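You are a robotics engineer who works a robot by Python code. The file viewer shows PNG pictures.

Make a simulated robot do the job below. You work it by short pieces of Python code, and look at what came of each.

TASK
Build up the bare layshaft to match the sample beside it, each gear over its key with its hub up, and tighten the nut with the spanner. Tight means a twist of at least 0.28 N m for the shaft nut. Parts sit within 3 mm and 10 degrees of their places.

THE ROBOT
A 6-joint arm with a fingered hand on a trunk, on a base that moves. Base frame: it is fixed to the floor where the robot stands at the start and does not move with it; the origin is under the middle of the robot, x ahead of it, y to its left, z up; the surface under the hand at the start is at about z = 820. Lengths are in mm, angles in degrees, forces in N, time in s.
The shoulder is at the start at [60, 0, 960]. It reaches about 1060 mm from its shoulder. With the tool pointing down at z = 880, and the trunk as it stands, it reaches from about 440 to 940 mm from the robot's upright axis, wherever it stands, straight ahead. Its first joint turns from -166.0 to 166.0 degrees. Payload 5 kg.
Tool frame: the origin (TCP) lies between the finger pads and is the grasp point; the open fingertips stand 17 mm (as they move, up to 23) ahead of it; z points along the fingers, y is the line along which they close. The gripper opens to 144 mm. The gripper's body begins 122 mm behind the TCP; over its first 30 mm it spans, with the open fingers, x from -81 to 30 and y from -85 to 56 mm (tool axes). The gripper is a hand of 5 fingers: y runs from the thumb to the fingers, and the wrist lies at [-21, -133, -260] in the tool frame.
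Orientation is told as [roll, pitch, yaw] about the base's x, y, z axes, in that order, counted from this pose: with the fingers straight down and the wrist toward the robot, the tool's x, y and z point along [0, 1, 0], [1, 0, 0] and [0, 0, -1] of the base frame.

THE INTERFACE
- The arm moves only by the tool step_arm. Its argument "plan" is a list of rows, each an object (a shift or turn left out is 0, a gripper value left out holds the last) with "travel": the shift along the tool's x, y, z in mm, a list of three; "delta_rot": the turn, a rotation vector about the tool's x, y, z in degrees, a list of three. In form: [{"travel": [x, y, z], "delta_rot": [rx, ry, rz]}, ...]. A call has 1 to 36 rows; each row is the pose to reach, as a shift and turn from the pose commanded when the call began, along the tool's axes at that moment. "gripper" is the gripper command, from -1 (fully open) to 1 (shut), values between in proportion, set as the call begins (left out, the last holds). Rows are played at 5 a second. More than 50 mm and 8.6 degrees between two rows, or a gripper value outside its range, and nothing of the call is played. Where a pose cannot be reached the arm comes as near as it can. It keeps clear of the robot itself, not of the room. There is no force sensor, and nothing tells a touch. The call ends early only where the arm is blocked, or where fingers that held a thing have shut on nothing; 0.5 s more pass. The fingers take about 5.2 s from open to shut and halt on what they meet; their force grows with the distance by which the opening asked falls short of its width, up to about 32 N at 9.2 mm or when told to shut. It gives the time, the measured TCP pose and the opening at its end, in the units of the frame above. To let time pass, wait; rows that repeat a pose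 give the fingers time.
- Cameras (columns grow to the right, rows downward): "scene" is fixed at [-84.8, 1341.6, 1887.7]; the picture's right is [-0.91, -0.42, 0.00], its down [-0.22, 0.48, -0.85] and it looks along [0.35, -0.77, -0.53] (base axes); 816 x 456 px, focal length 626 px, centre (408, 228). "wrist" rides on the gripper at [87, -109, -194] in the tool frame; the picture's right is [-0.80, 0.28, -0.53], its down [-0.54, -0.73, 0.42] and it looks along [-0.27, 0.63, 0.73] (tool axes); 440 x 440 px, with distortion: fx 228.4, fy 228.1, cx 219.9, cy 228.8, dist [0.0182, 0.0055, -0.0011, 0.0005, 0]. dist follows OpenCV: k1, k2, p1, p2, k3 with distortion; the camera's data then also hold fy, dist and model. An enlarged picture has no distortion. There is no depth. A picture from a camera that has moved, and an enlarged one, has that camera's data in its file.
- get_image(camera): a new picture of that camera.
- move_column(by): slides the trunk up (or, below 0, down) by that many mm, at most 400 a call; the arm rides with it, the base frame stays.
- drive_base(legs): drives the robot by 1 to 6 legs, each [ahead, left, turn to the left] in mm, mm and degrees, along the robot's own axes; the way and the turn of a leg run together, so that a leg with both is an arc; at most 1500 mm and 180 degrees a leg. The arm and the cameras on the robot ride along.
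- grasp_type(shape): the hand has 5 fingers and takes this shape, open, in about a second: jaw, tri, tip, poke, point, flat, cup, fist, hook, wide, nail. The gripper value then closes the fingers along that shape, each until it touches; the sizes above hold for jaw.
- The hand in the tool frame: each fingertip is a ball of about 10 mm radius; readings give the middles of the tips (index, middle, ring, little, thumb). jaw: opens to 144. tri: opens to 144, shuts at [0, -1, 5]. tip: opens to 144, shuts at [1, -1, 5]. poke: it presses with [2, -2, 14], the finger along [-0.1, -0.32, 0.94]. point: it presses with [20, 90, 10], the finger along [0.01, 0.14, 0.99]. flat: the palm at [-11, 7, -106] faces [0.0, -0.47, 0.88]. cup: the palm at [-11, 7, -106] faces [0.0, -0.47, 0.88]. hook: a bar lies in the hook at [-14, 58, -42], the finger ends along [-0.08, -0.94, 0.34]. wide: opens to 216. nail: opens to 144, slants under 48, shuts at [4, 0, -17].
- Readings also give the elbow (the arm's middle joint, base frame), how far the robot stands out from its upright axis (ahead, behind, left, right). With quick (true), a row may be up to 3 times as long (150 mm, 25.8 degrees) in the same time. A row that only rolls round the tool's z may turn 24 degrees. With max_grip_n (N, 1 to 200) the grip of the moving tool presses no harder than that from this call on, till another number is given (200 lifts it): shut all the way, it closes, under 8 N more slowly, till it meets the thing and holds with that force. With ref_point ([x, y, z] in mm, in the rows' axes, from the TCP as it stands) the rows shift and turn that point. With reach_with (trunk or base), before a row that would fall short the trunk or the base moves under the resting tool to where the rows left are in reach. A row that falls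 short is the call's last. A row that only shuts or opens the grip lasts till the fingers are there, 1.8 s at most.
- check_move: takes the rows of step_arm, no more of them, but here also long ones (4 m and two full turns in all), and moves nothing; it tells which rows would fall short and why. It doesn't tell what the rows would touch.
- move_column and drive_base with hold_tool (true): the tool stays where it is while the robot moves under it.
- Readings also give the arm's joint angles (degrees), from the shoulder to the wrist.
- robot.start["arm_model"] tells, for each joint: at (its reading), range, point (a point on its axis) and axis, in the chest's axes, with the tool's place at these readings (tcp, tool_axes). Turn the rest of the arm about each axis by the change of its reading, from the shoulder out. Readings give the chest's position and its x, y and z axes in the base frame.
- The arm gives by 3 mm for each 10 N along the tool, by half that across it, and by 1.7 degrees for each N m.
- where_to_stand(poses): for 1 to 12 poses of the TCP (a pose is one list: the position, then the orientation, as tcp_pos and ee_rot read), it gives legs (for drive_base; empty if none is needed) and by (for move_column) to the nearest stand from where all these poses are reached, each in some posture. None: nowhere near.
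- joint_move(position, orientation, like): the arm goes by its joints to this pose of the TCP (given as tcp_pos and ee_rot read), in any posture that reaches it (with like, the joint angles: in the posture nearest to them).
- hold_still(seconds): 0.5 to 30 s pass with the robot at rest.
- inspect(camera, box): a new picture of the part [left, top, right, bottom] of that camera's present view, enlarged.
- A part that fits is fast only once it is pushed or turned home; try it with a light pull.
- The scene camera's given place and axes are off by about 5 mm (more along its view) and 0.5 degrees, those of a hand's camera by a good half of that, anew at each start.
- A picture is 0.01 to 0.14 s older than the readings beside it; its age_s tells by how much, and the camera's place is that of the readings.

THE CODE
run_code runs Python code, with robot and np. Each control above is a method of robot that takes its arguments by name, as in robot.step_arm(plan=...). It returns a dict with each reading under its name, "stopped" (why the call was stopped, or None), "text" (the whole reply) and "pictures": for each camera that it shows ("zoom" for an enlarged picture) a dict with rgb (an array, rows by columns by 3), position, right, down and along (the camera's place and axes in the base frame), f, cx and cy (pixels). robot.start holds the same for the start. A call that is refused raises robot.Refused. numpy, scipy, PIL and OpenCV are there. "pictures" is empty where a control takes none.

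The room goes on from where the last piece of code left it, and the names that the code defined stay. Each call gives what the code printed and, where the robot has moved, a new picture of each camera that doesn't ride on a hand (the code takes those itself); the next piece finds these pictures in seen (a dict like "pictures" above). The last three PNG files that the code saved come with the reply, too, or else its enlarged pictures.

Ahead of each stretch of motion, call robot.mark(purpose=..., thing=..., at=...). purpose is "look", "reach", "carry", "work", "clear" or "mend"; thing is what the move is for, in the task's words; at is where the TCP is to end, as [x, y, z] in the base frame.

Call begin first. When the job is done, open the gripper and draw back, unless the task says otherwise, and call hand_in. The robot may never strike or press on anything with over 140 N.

Request:
begin()

```text
The code runs in /workdir/runs/start0.
clock: 0.0
tcp_pos: [341.9, -299.6, 1246.4]
ee_rot: [0.0, 0.0, 0.1]
grip_width: 143.7
shape: jaw
fingertips: [[9.1, 81.4, 5.4], [-16.0, 82.5, 5.9], [-39.2, 82.6, -0.4], [-60.5, 80.3, -25.5], [0.7, -83.2, 3.6]]
joint angles: [65.1, -8.1, 0.0, 75.8, -5.0, 115.1, -95.4]
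elbow: [55.3, 9.8, 1316.8]
trunk travel left (down, up): [-369.0, 221.0]
robot x, y, heading: [2.6, 2.2, 0.3]
stands out: [450.0, 319.0, 319.0, 389.0]
chest position: [0.2, -0.3, 959.6]
chest axes: [[1.0, 0.0, -0.0001], [0.0, 1.0, 0.0003], [0.0001, -0.0003, 1.0]]
at 0 s; pictures: scene
```

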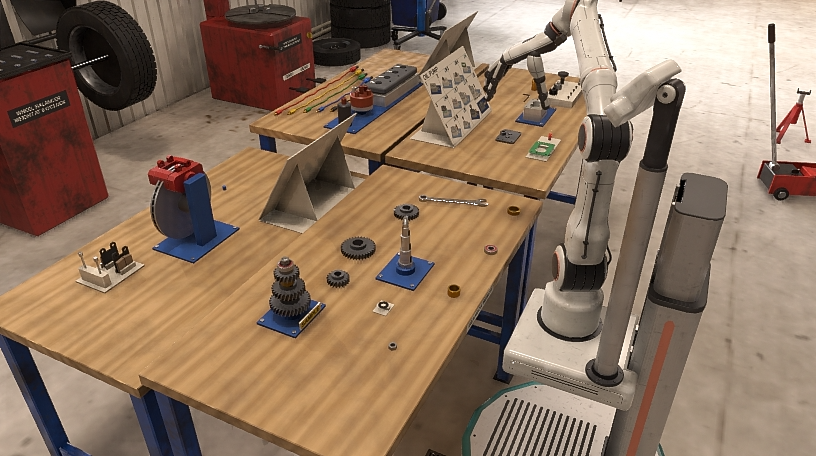

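```python
from PIL import Image
print({k:v for k,v in robot.start.items() if k not in('pictures',)})
def save(p,n,scale=1):
    im=Image.fromarray(p['rgb'])
    if scale!=1: im=im.resize((int(im.width*scale),int(im.height*scale)),Image.LANCZOS)
    im.save(n)
Z={}
for n,b in dict(a=[240,235,360,345],b=[320,190,460,325],c=[400,180,540,320]).items():
    r=robot.inspect(camera='scene',box=b); p=r['pictures']['zoom']; Z[n]=p
    print({k:v for k,v in p.items() if k!='rgb'},p['rgb'].shape)
    save(p,n+'.png')
```

```text
{'stopped': None, 'text': 'clock: 0.0\ntcp_pos: [341.9, -299.6, 1246.4]\nee_rot: [0.0, 0.0, 0.1]\ngrip_width: 143.7\nshape: jaw\nfingertips: [[9.1, 81.4, 5.4], [-16.0, 82.5, 5.9], [-39.2, 82.6, -0.4], [-60.5, 80.3, -25.5], [0.7, -83.2, 3.6]]\njoint angles: [65.1, -8.1, 0.0, 75.8, -5.0, 115.1, -95.4]\nelbow: [55.3, 9.8, 1316.8]\ntrunk travel left (down, up): [-369.0, 221.0]\nrobot x, y, heading: [2.6, 2.2, 0.3]\nstands out: [450.0, 319.0, 319.0, 389.0]\nchest position: [0.2, -0.3, 959.6]\nchest axes: [[1.0, 0.0, -0.0001], [0.0, 1.0, 0.0003], [0.0001, -0.0003, 1.0]]', 'clock': 0.0, 'tcp_pos': [341.9, -299.6, 1246.4], 'ee_rot': [0.0, 0.0, 0.1], 'grip_width': 143.7, 'shape': 'jaw', 'fingertips': [[9.1, 81.4, 5.4], [-16.0, 82.5, 5.9], [-39.2, 82.6, -0.4], [-60.5, 80.3, -25.5], [0.7, -83.2, 3.6]], 'joint angles': [65.1, -8.1, 0.0, 75.8, -5.0, 115.1, -95.4], 'elbow': [55.3, 9.8, 1316.8], 'trunk travel left (down, up)': [-369.0, 221.0], 'robot x, y, heading': [2.6, 2.2, 0.3], 'stands out': [450.0, 319.0, 319.0, 389.0], 'chest position': [0.2, -0.3, 959.6], 'chest axes': [[1.0, 0.0, -0.0001], [0.0, 1.0, 0.0003], [0.0001, -0.0003, 1.0]], 'arm_model': {'at': [65.07, -8.05, 0.0, 75.78, -5.04, 115.09, -95.42], 'range': [[-164.0, 164.0], [-84.0, 118.0], [0.0, 0.0], [2.0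, 147.0], [-164.0, 164.0], [-164.0, 164.0], [-172.0, 172.0]], 'point': [[59.9, 0.2, -171.4], [59.9, 0.3, 0.2], [53.7, 13.8, 105.3], [55.4, 10.2, 356.0], [100.3, -86.5, 442.0], [209.1, -320.6, 547.8], [251.3, -320.7, 491.9]], 'axis': [[0.0001, -0.0003, -1.0], [0.9068, 0.4216, -0.0001], [0.0, 0.0, 0.0], [0.9068, 0.4216, -0.0001], [0.3901, -0.839, 0.3793], [0.9895, -0.0822, 0.1193], [0.6018, -0.0005, -0.7987]], 'slides': [False, False, False, False, False, False, False], 'tcp': [342.5, -299.5, 287.6], 'tool_axes': [[0.0004, 1.0, -0.0004], [1.0, -0.0004, 0.0], [0.0, -0.0004, -1.0]]}}
{'position': array([ -84.8, 1341.6, 1887.7]), 'right': array([-0.9086, -0.4177,  0.    ]), 'down': array([-0.2202,  0.479 , -0.8498]), 'along': array([ 0.355 , -0.7721, -0.5272]), 'f': 2596.8, 'cx': 855.7, 'cy': -29.0, 'age_s': 0.074} (456, 816, 3)
{'position': array([ -84.8, 1341.6, 1887.7]), 'right': array([-0.9086, -0.4177,  0.    ]), 'down': array([-0.2202,  0.479 , -0.8498]), 'along': array([ 0.355 , -0.7721, -0.5272]), 'f': 2115.9, 'cx': 468.8, 'cy': 128.4, 'age_s': 0.074} (456, 816, 3)
{'position': array([ -84.8, 1341.6, 1887.7]), 'right': array([-0.9086, -0.4177,  0.    ]), 'down': array([-0.2202,  0.479 , -0.8498]), 'along': array([ 0.355 , -0.7721, -0.5272]), 'f': 2040.4, 'cx': 206.1, 'cy': 156.3, 'age_s': 0.074} (456, 816, 3)
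at 0 s; pictures: a.png, b.png, c.png
```

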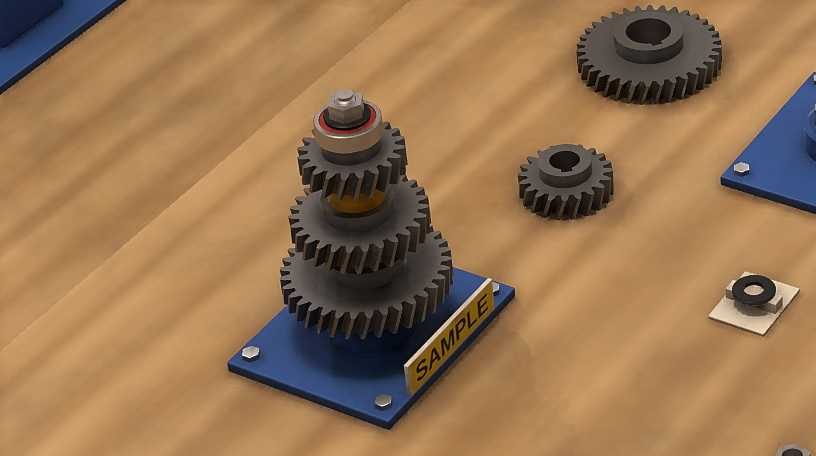

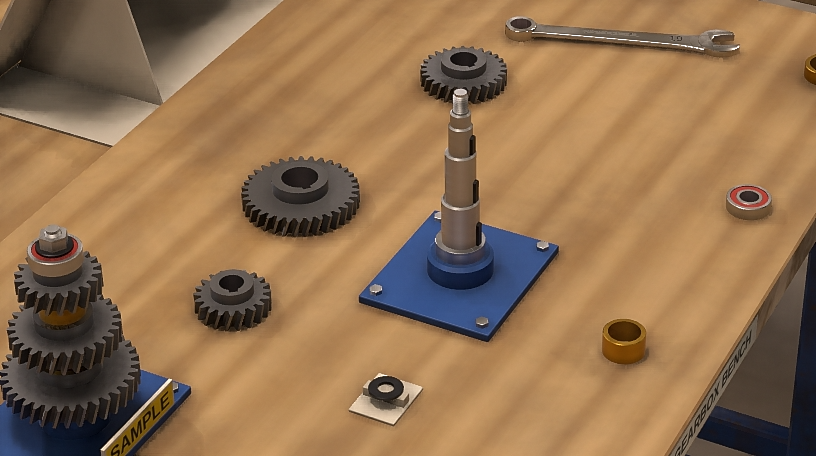

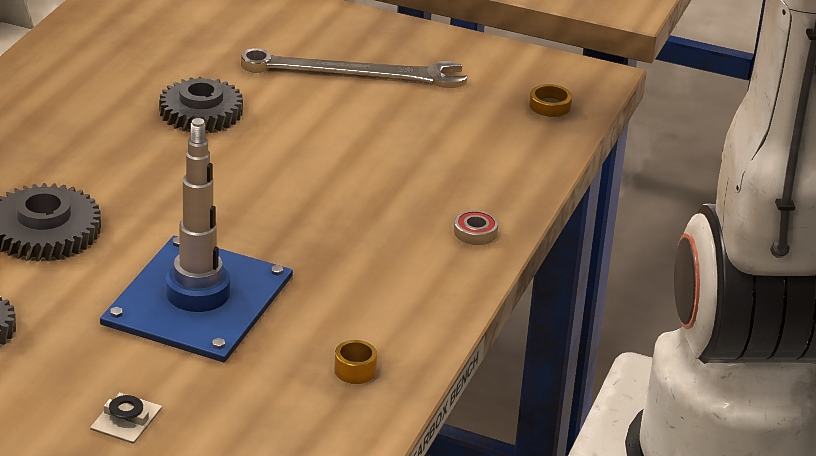

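```python
def zoom(n,c,h=38,cam='scene',scale=2):
    w=h*816/456 if cam=='scene' else h
    r=robot.inspect(camera=cam,box=[c[0]-w,c[1]-h,c[0]+w,c[1]+h]); p=r['pictures']['zoom']; Z[n]=p
    save(p,n+'.png',scale); return p
def ray(p,u,v):
    d=p['along']+p['right']*(u-p['cx'])/p['f']+p['down']*(v-p['cy'])/p.get('fy',p['f'])
    return np.array(p['position'],float),d/np.linalg.norm(d)
def hit(p,u,v,z):
    o,d=ray(p,u,v); return o+d*(z-o[2])/d[2]
def proj(p,X):
    X=np.asarray(X,float)-p['position']
    z=X@p['along']; return np.stack([p['cx']+p['f']*(X@p['right'])/z,p['cy']+p.get('fy',p['f'])*(X@p['down'])/z],-1)
for n,c,h in [('sample',(291,295),44),('shaft',(405,252),40),('gears',(348,262),30)]:
    p=zoom(n,c,h); print(p['f'],p['cx'],p['cy'])
```

```text
3246.0 1014.3 -119.2
3569.6 425.1 91.2
4759.4 863.9 -30.3
at 0 s; pictures: sample.png, shaft.png, gears.png
```

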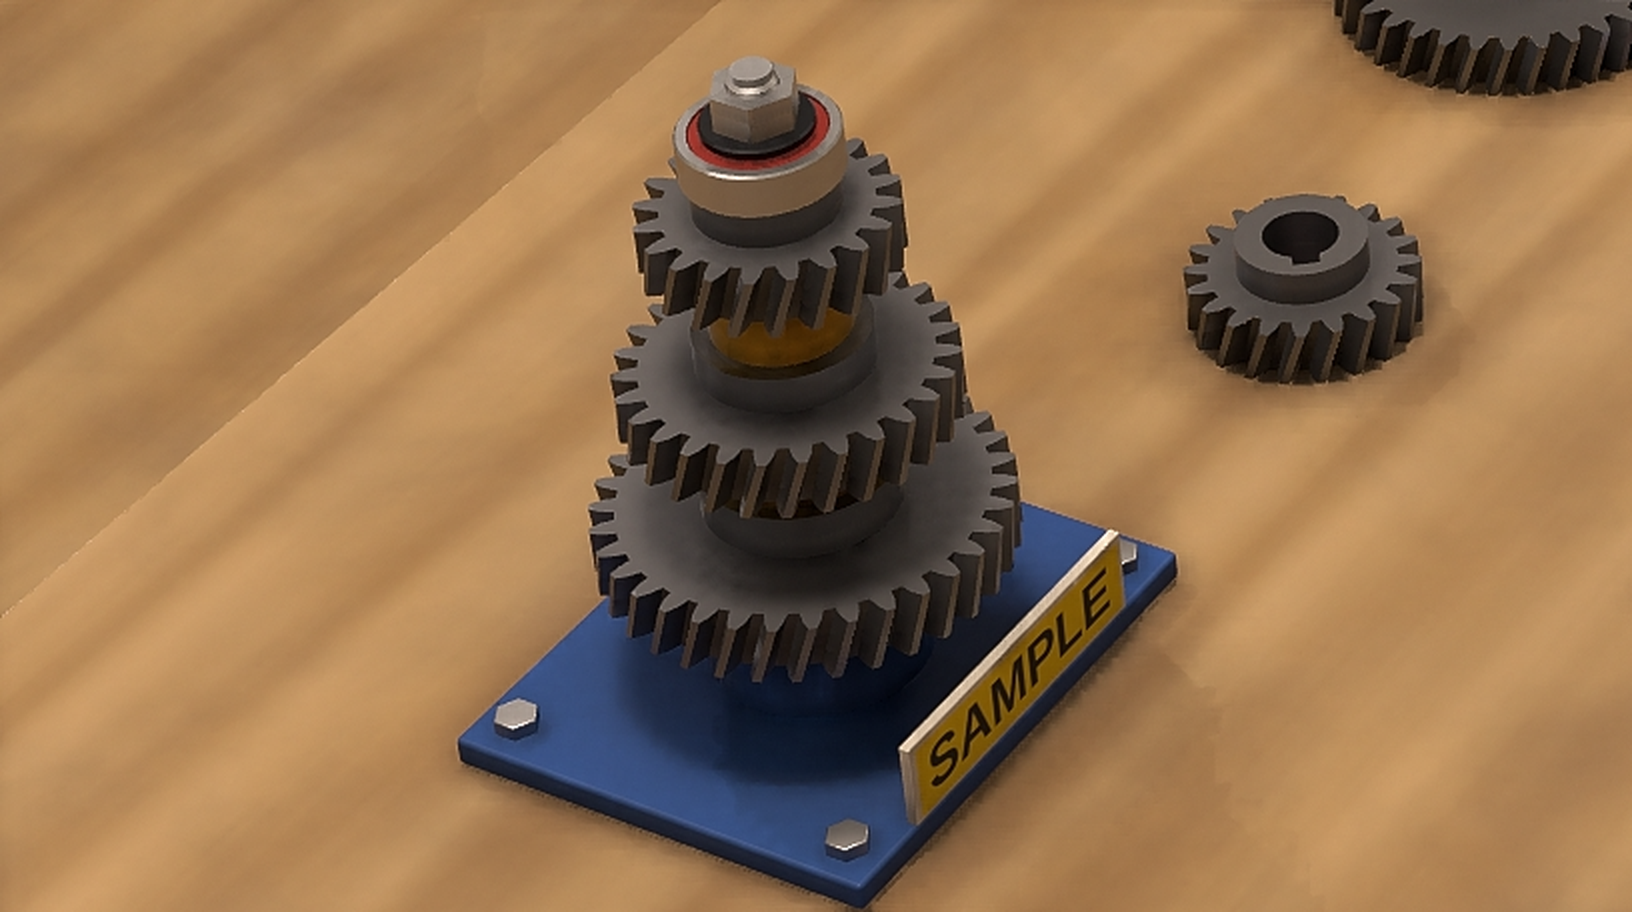

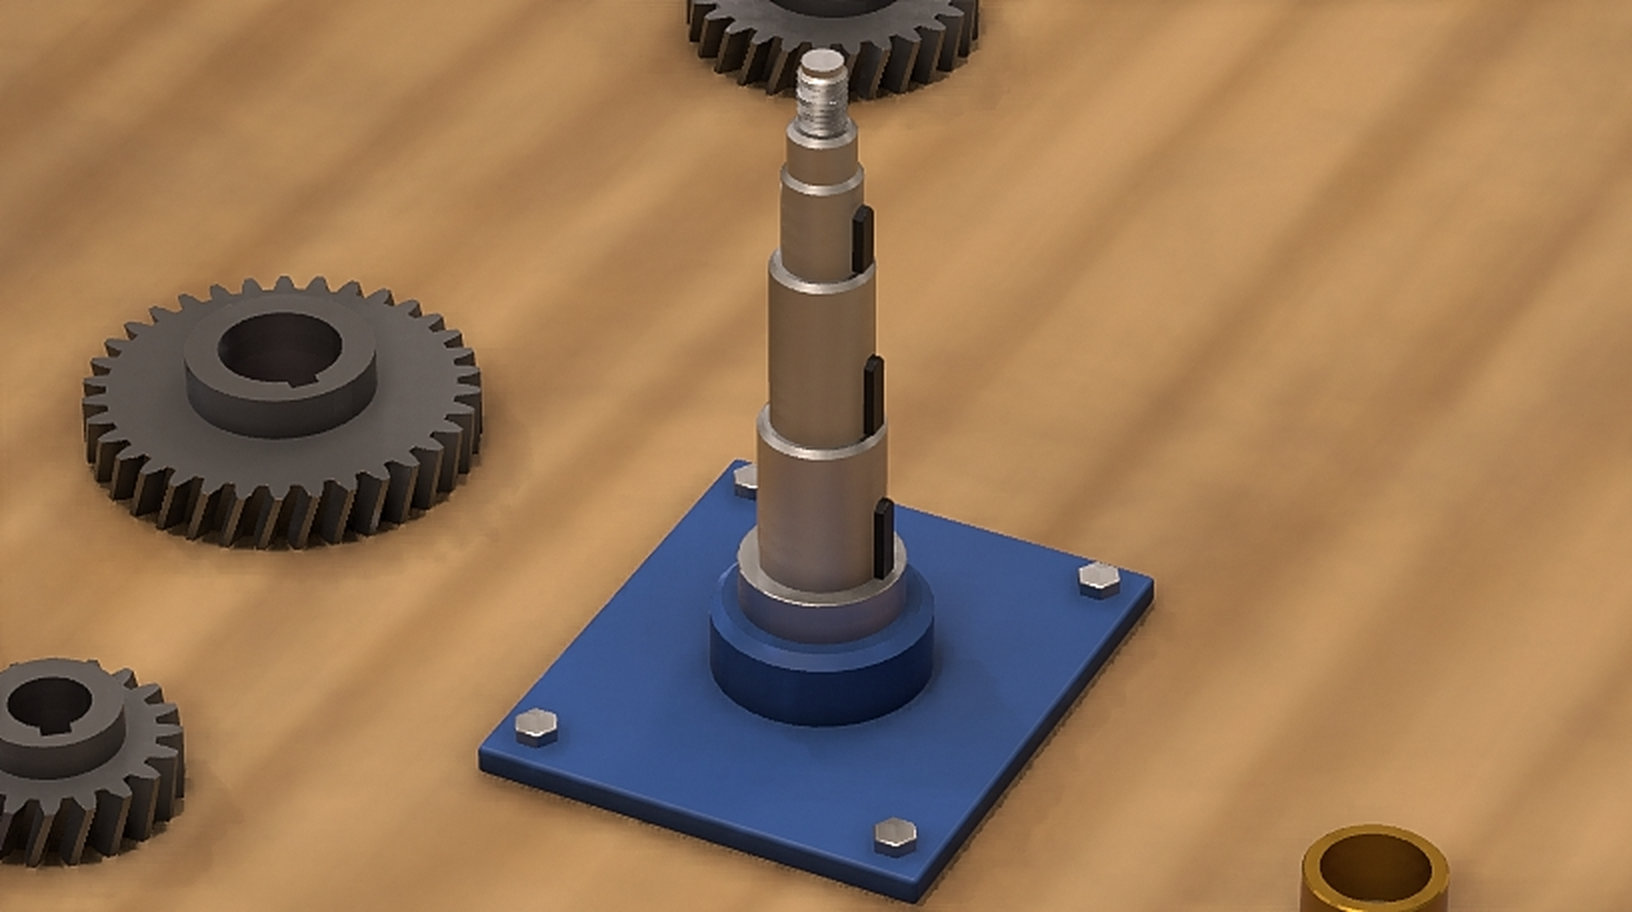

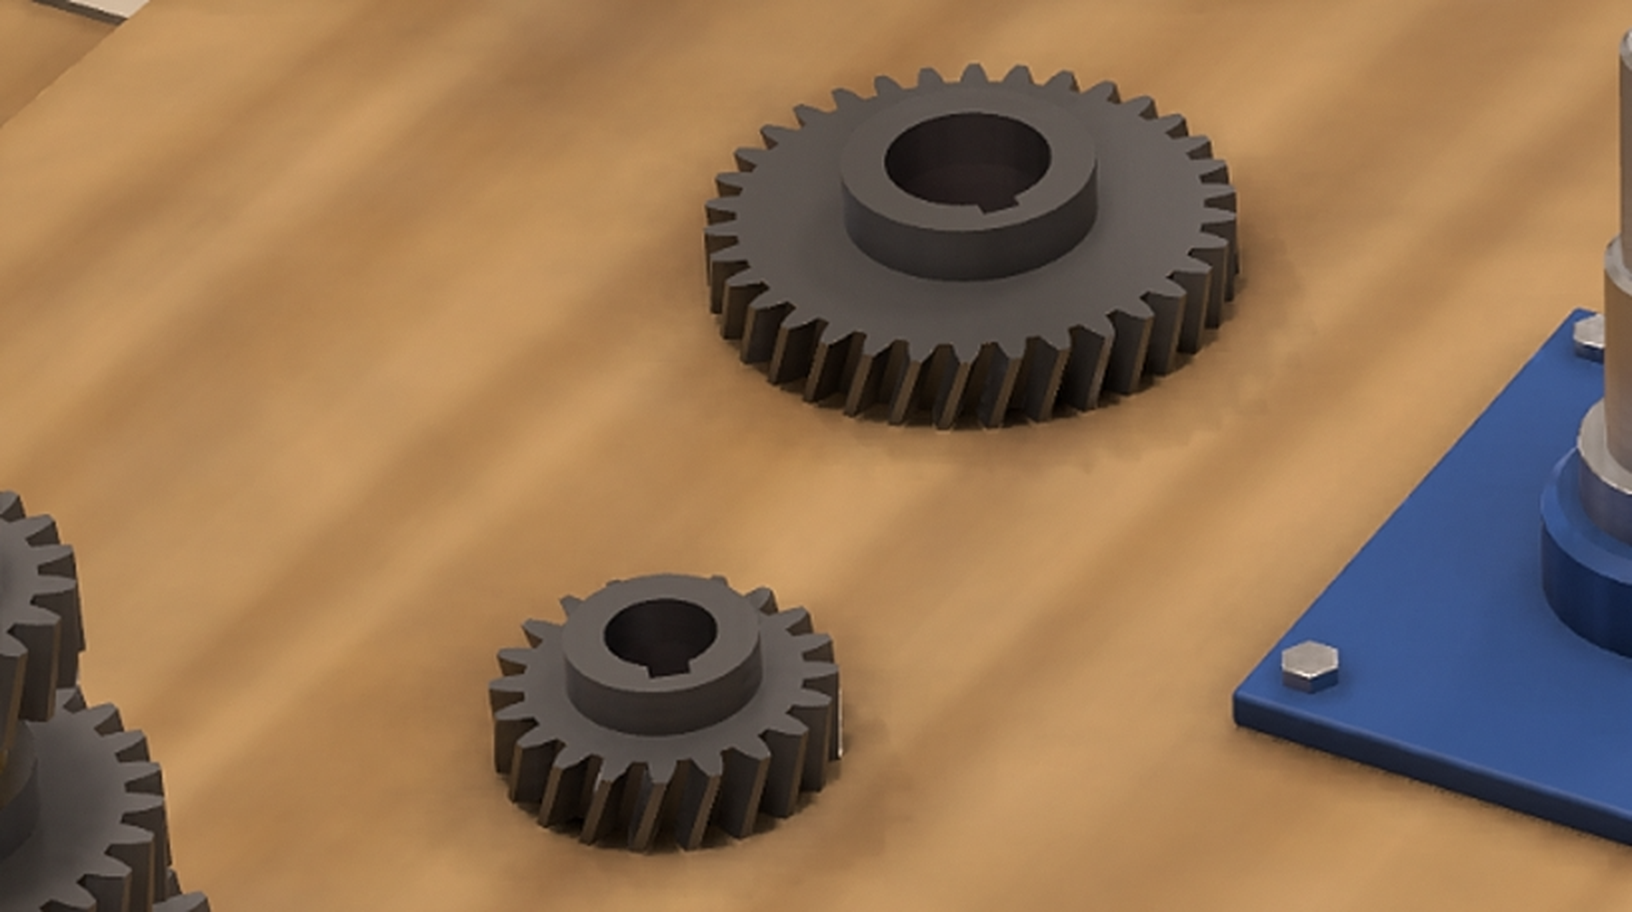

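```python
for n,c,h in [('mid',(440,208),30),('rings',(492,232),34),('wash',(420,318),38)]:
    p=zoom(n,c,h); print(p['f'],p['cx'],p['cy'])
```

```text
4759.4 164.9 380.0
4200.7 -155.3 201.2
3758.5 336.0 -312.0
at 0 s; pictures: mid.png, rings.png, wash.png
```

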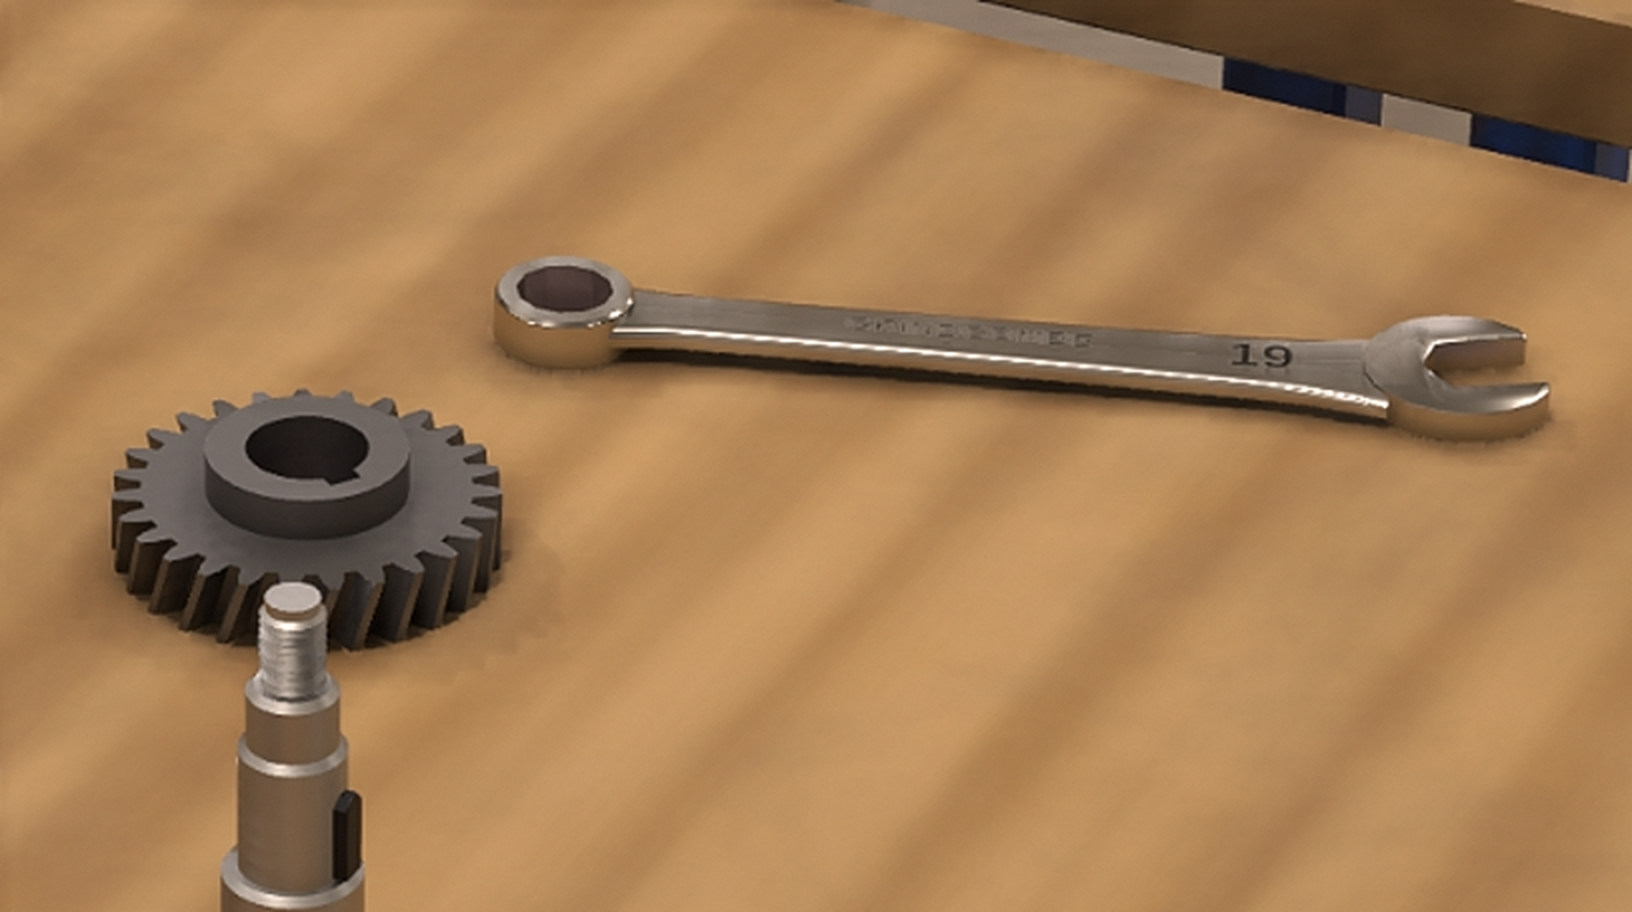

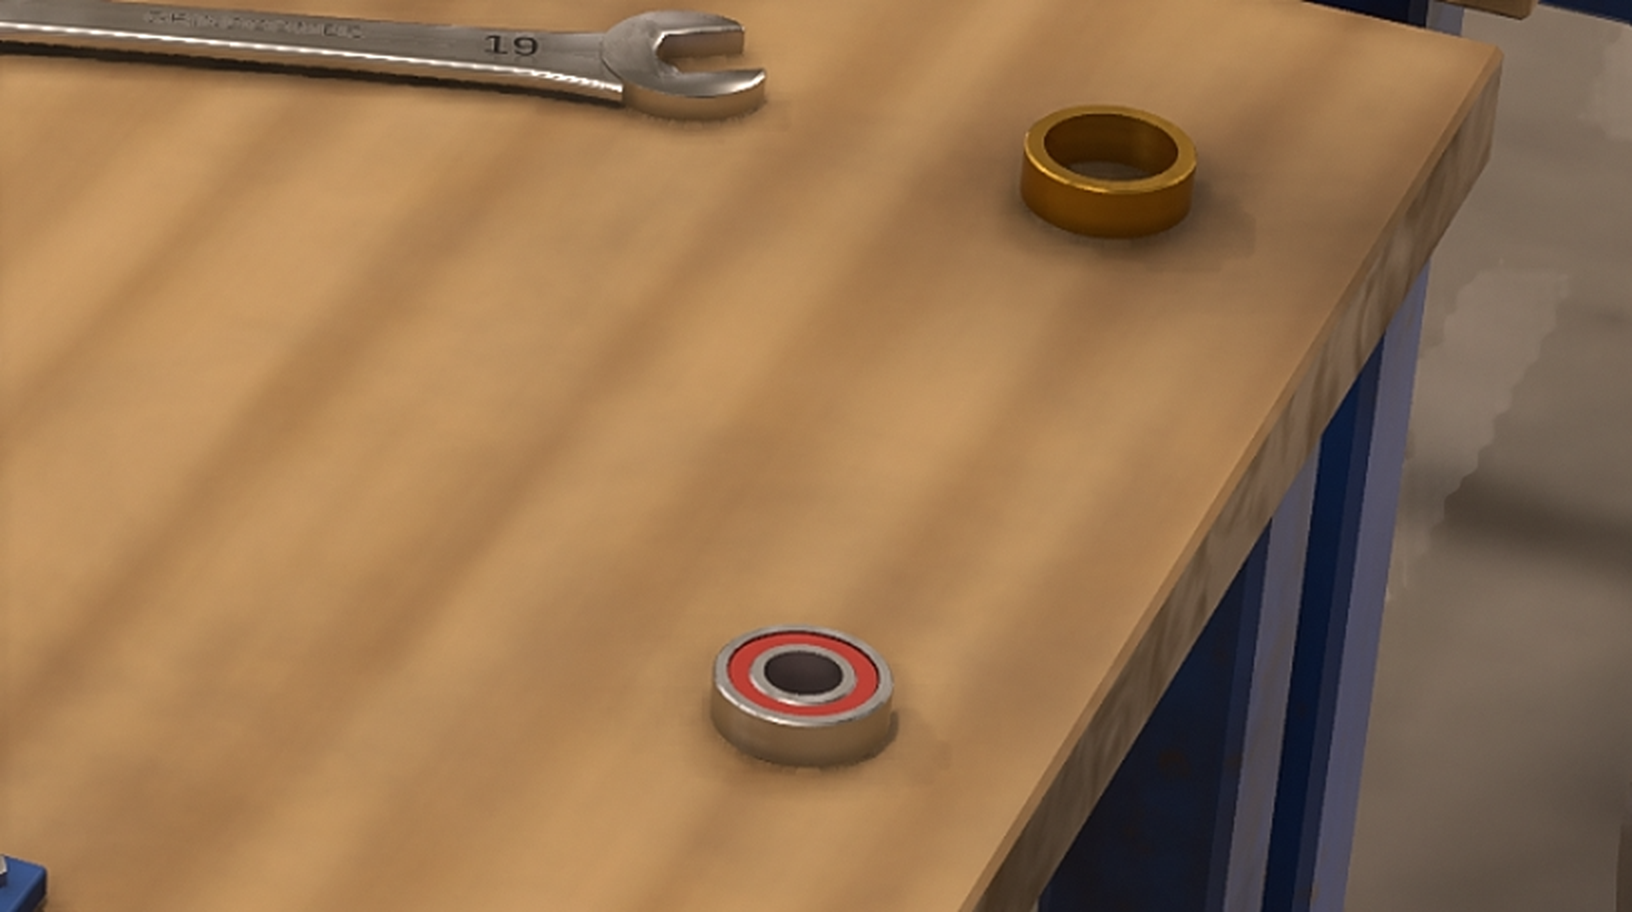

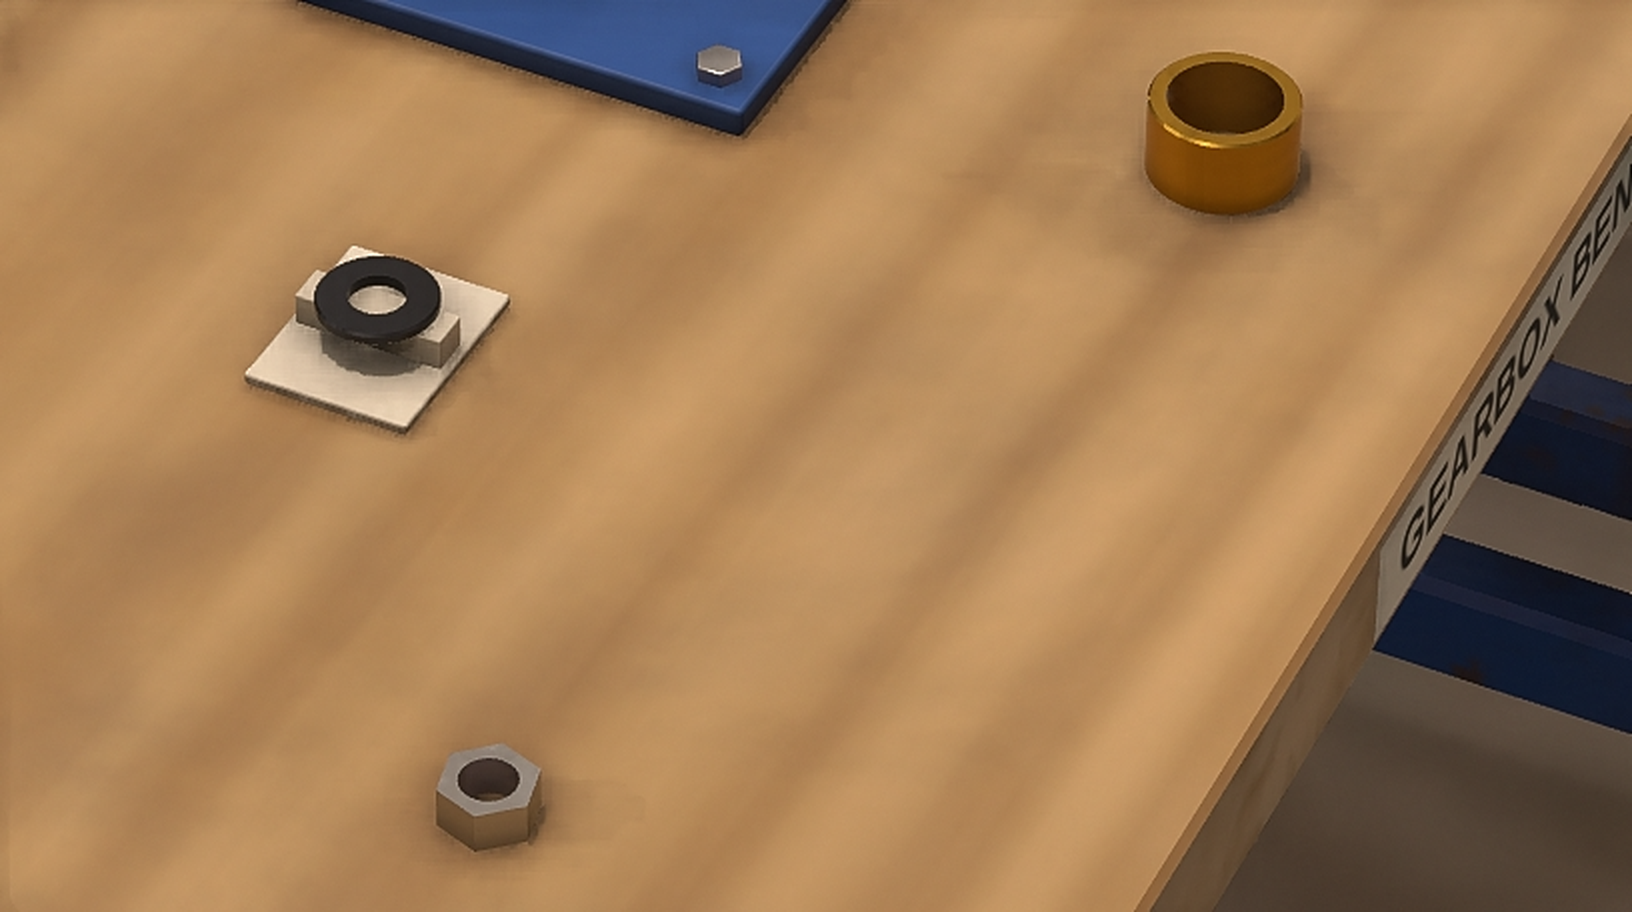

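```python
r=robot.get_image(camera='wrist'); p=r['pictures']['wrist']; print({k:v for k,v in p.items() if k!='rgb'}); save(p,'w.png',2)
zoom('hand',(530,80),70)
print(r['text'])
```

```text
{'position': array([ 232.3, -214.6, 1440.1]), 'right': array([ 0.2835, -0.7959,  0.5349]), 'down': array([-0.7261, -0.5425, -0.4224]), 'along': array([ 0.6264, -0.2687, -0.7318]), 'f': 228.4, 'cx': 219.9, 'cy': 228.8, 'fy': 228.1, 'dist': array([ 0.0182,  0.0055, -0.0011,  0.0005,  0.    ]), 'model': 'radial', 'age_s': 0.019}
taken
at 0 s; pictures: w.png, hand.png
```

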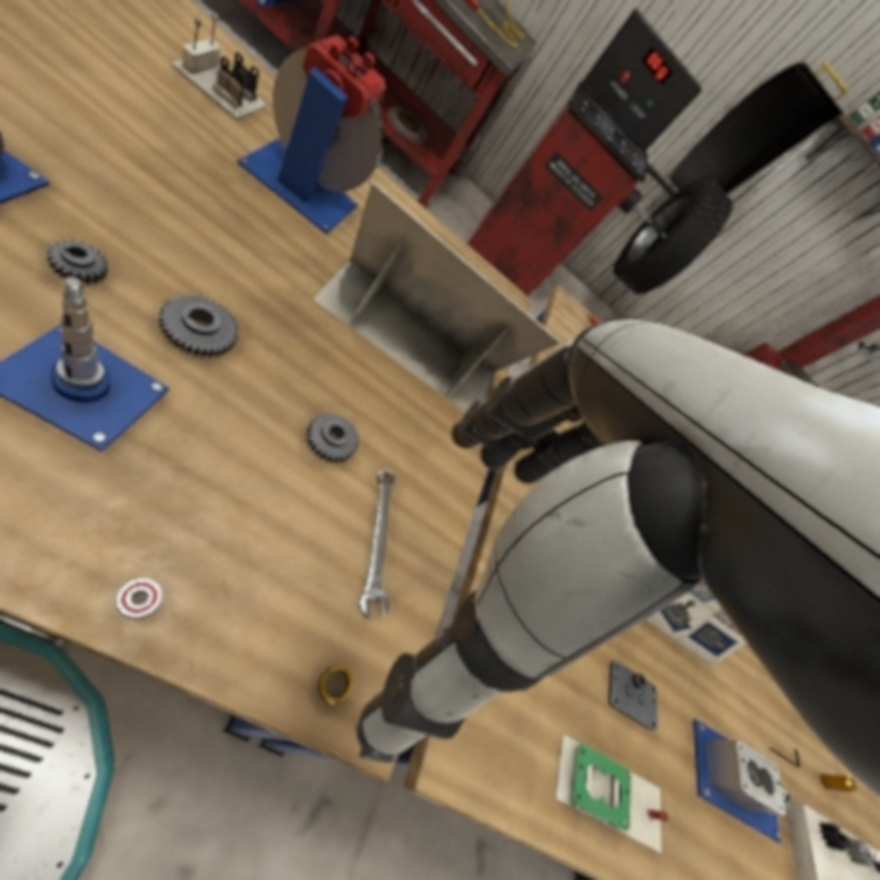

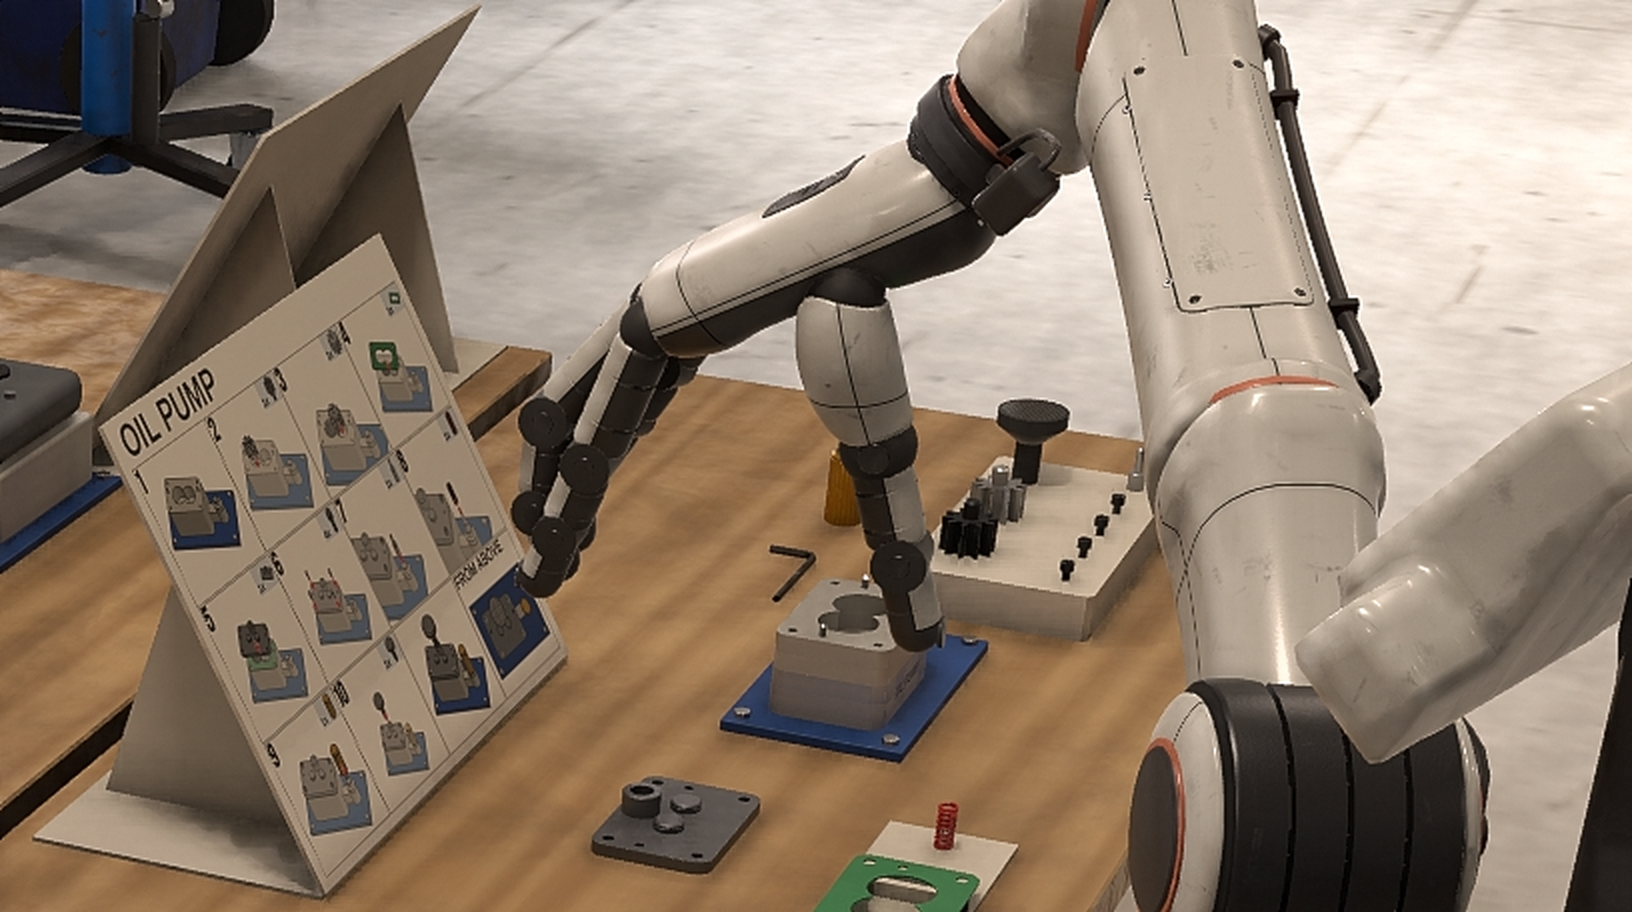

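```python
np.set_printoptions(precision=2,suppress=True,linewidth=160)
def H(n,u,v,z,s=2): return hit(Z[n],u/s,v/s,z)
print('plate corners bottom',H('shaft',480,769,820),H('shaft',917,904,820),H('shaft',1154,598,820))
print('bolts',[H('shaft',*q,831) for q in [(536,720),(895,830),(1099,575)]])
print('big',H('gears',967,160,845),'small',H('gears',660,634,845),'mid',H('mid',307,447,845))
print('span ring',H('mid',565,288,832),'open',H('mid',1480,365,829))
print('sp1',H('rings',1110,145,834),'brg',H('rings',803,672,831),'sp2',H('wash',1225,96,842),'washer',H('wash',378,294,833),'nut',H('wash',489,778,831))
W0={}
for n,c,h in [('w_shaft',(42,170),40),('w_big',(99,162),37),('w_mid',(178,235),40),('w_span',(186,275),50),('w_sp1',(168,342),37),('w_brg',(70,299),37),('w_small',(39,130),37)]:
    p=zoom(n,c,h,'wrist',1); W0[n]=p
    print(n,p['rgb'].shape,p['f'],p['cx'],p['cy'],p['along'])
def sheet(names,out,cols=2,scale=2):
    ims=[Image.fromarray(Z[n]['rgb']) for n in names]
    w,h=ims[0].size; w=int(w*scale);h=int(h*scale)
    S=Image.new('RGB',(w*cols,h*((len(ims)+cols-1)//cols)))
    for i,im in enumerate(ims): S.paste(im.resize((w,h),Image.LANCZOS),((i%cols)*w,(i//cols)*h))
    S.save(out)
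sheet(['w_shaft','w_big'],'s1.png');sheet(['w_mid','w_span'],'s2.png');sheet(['w_sp1','w_brg'],'s3.png')
```

```text
plate corners bottom [601.97  69.92 820.  ] [479.86  74.5  820.  ] [477.16 -69.22 820.  ]
bolts [array([591.57,  58.87, 831.  ]), array([491.08,  62.84, 831.  ]), array([488.22, -58.26, 831.  ])]
big [720.77 -45.66 845.  ] small [695.36 120.03 845.  ] mid [ 676.29 -301.74  845.  ]
span ring [ 662.73 -412.97  832.  ] open [ 462.58 -471.44  829.  ]
sp1 [ 352.75 -461.1   834.  ] brg [ 348.76 -206.08  831.  ] sp2 [374.08  41.   842.  ] washer [523.04 176.1  833.  ] nut [433.07 305.09 831.  ]
w_shaft (440, 440, 3) 1265.9 1190.4 541.0 [ 0.63 -0.27 -0.73]
w_big (440, 440, 3) 1363.8 935.5 615.4 [ 0.63 -0.27 -0.73]
w_mid (440, 440, 3) 1255.6 449.8 185.6 [ 0.63 -0.27 -0.73]
w_span (440, 440, 3) 1005.9 368.7 16.7 [ 0.63 -0.27 -0.73]
w_sp1 (440, 440, 3) 1362.2 528.3 -452.5 [ 0.63 -0.27 -0.73]
w_brg (440, 440, 3) 1365.3 1106.0 -197.2 [ 0.63 -0.27 -0.73]
w_small (440, 440, 3) 1372.8 1286.9 802.6 [ 0.63 -0.27 -0.73]
at 0 s; pictures: s1.png, s2.png, s3.png
```

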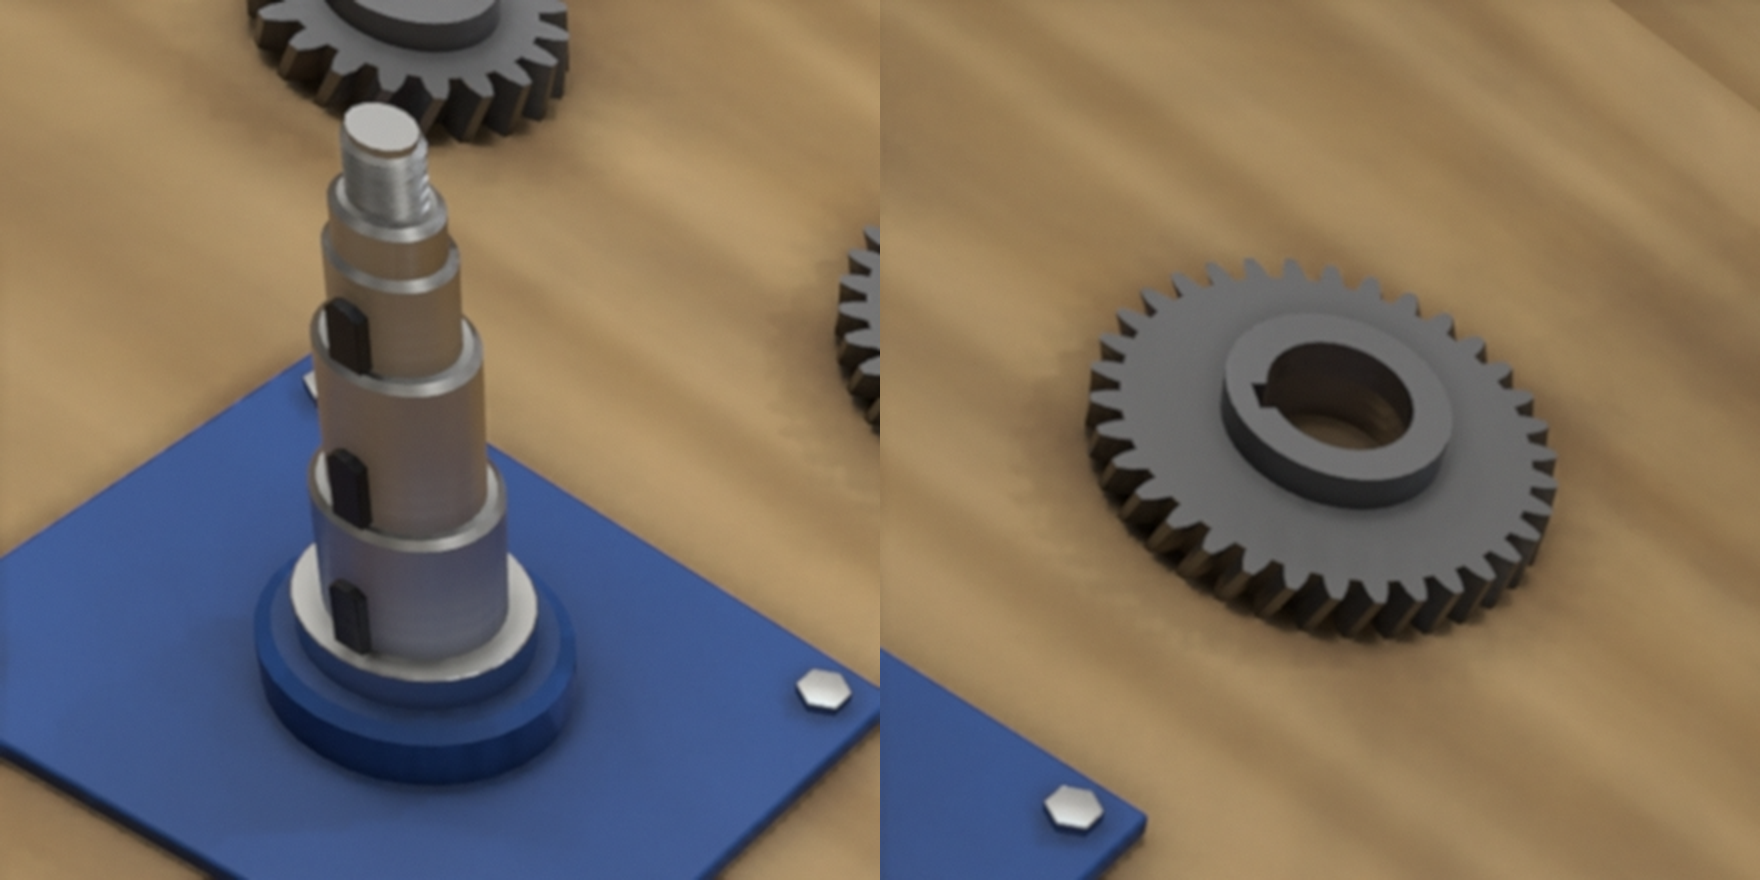

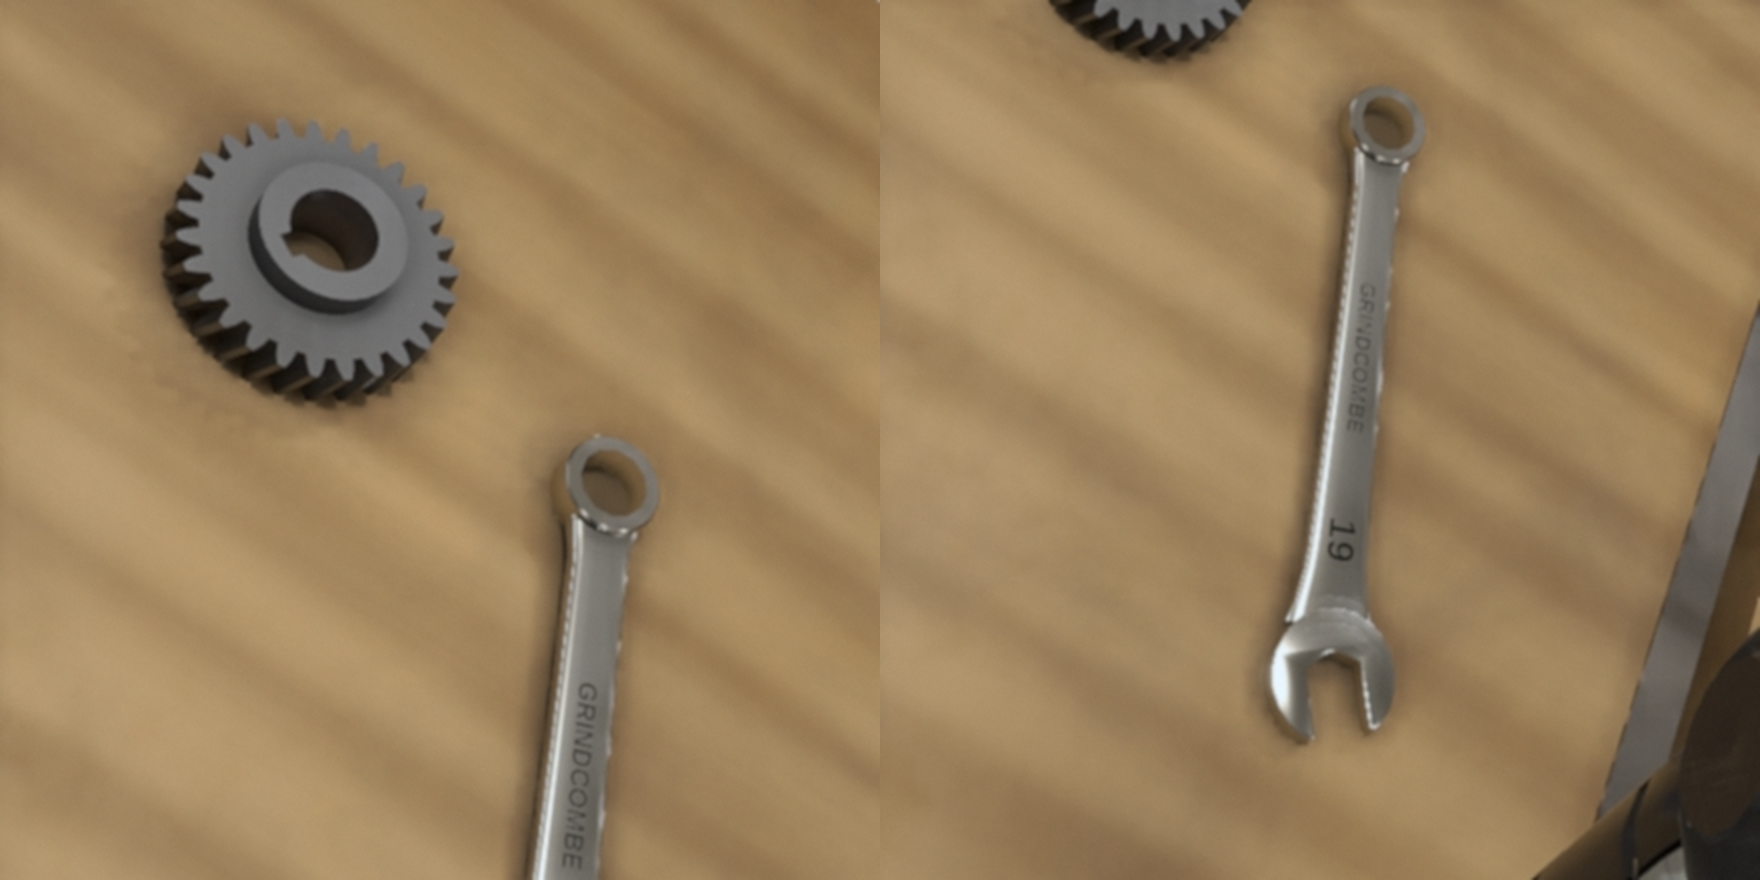

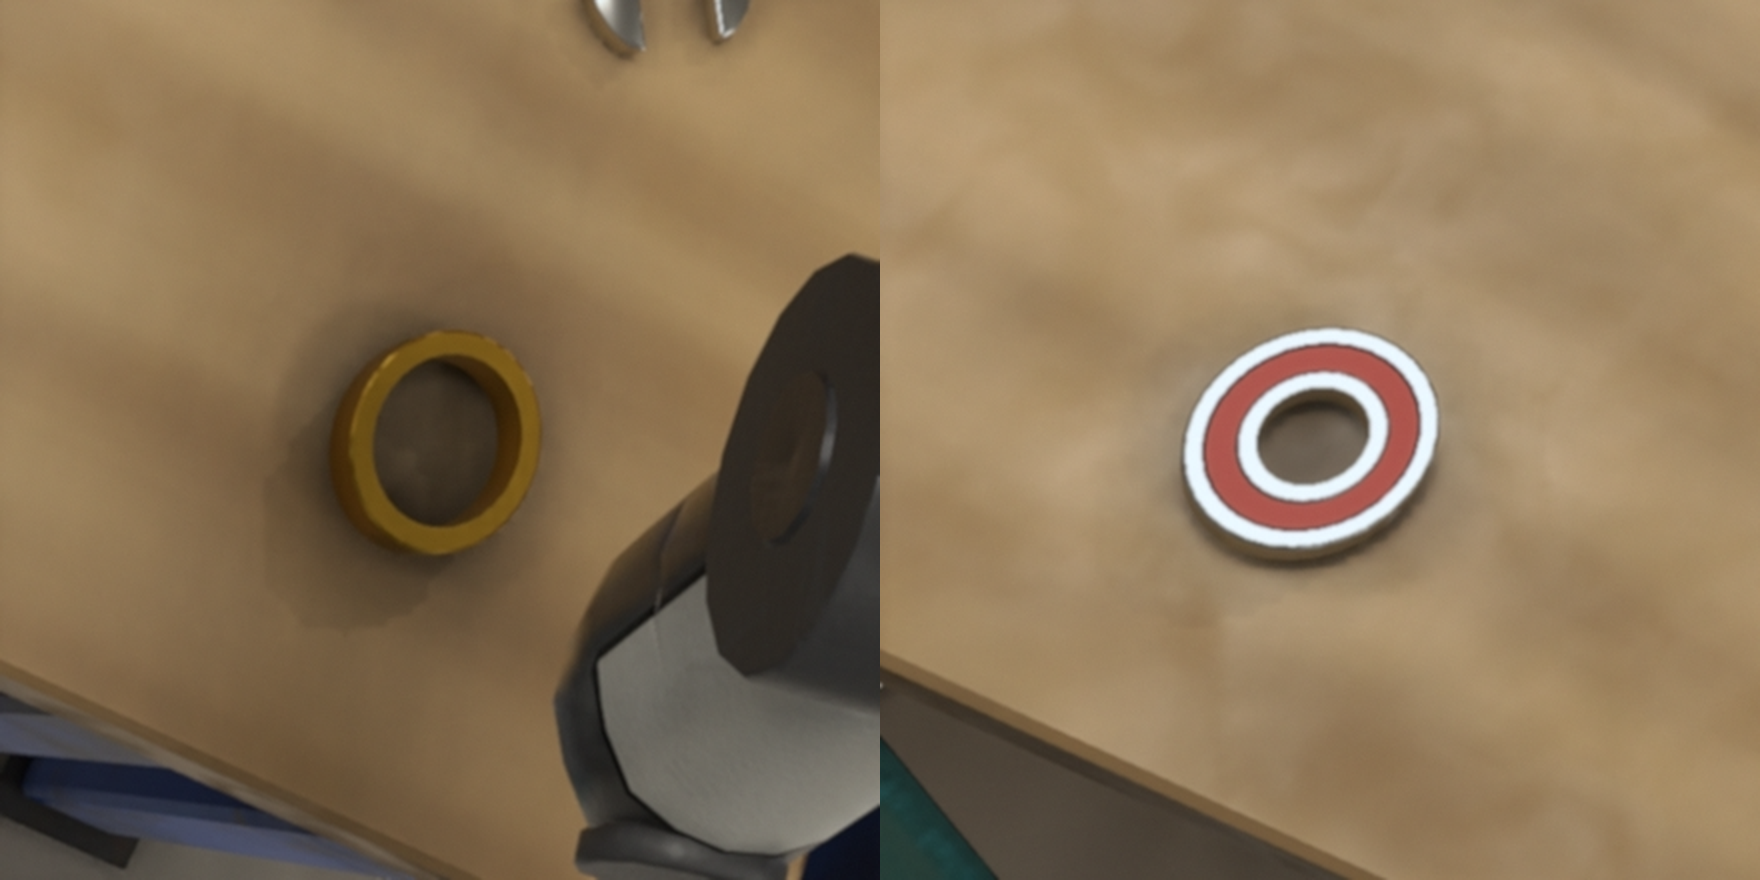

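```python
def tri(obs):
    A=np.zeros((3,3));b=np.zeros(3);R=[]
    for n,u,v in obs:
        o,d=ray(Z[n],u/2,v/2);M=np.eye(3)-np.outer(d,d);A+=M;b+=M@o;R.append((o,M))
    X=np.linalg.solve(A,b); return X,[round(float(np.linalg.norm(M@(X-o))),2) for o,M in R]
OBS=dict(
 top=[('shaft',822,60),('mid',293,597),('w_shaft',382,127)],
 big=[('gears',967,160),('w_big',1340-880,396)],
 mid=[('mid',307,447),('w_mid',334,230)],
 ring=[('mid',565,288),('w_mid',613,483)],
 sp1=[('rings',1110,145),('w_sp1',447,440)],
 brg=[('rings',803,672),('w_brg',1313-880,437)],
)
for k,o in OBS.items(): print(k,*tri(o))
p=zoom('w_plate',(55,205),37,'wrist',1)
sheet(['w_plate','w_small'],'s1.png')
```

```text
top [ 525.09   25.73 1019.79] [2.95, 2.82, 5.76]
big [696.96 -11.97 866.87] [5.47, 5.47]
mid [ 651.27 -255.18  872.03] [4.27, 4.27]
ring [ 636.6  -358.86  862.46] [3.73, 3.73]
sp1 [ 341.82 -409.51  864.22] [1.57, 1.57]
brg [ 339.52 -173.49  853.24] [0.12, 0.12]
at 0 s; pictures: w_plate.png, s1.png
```

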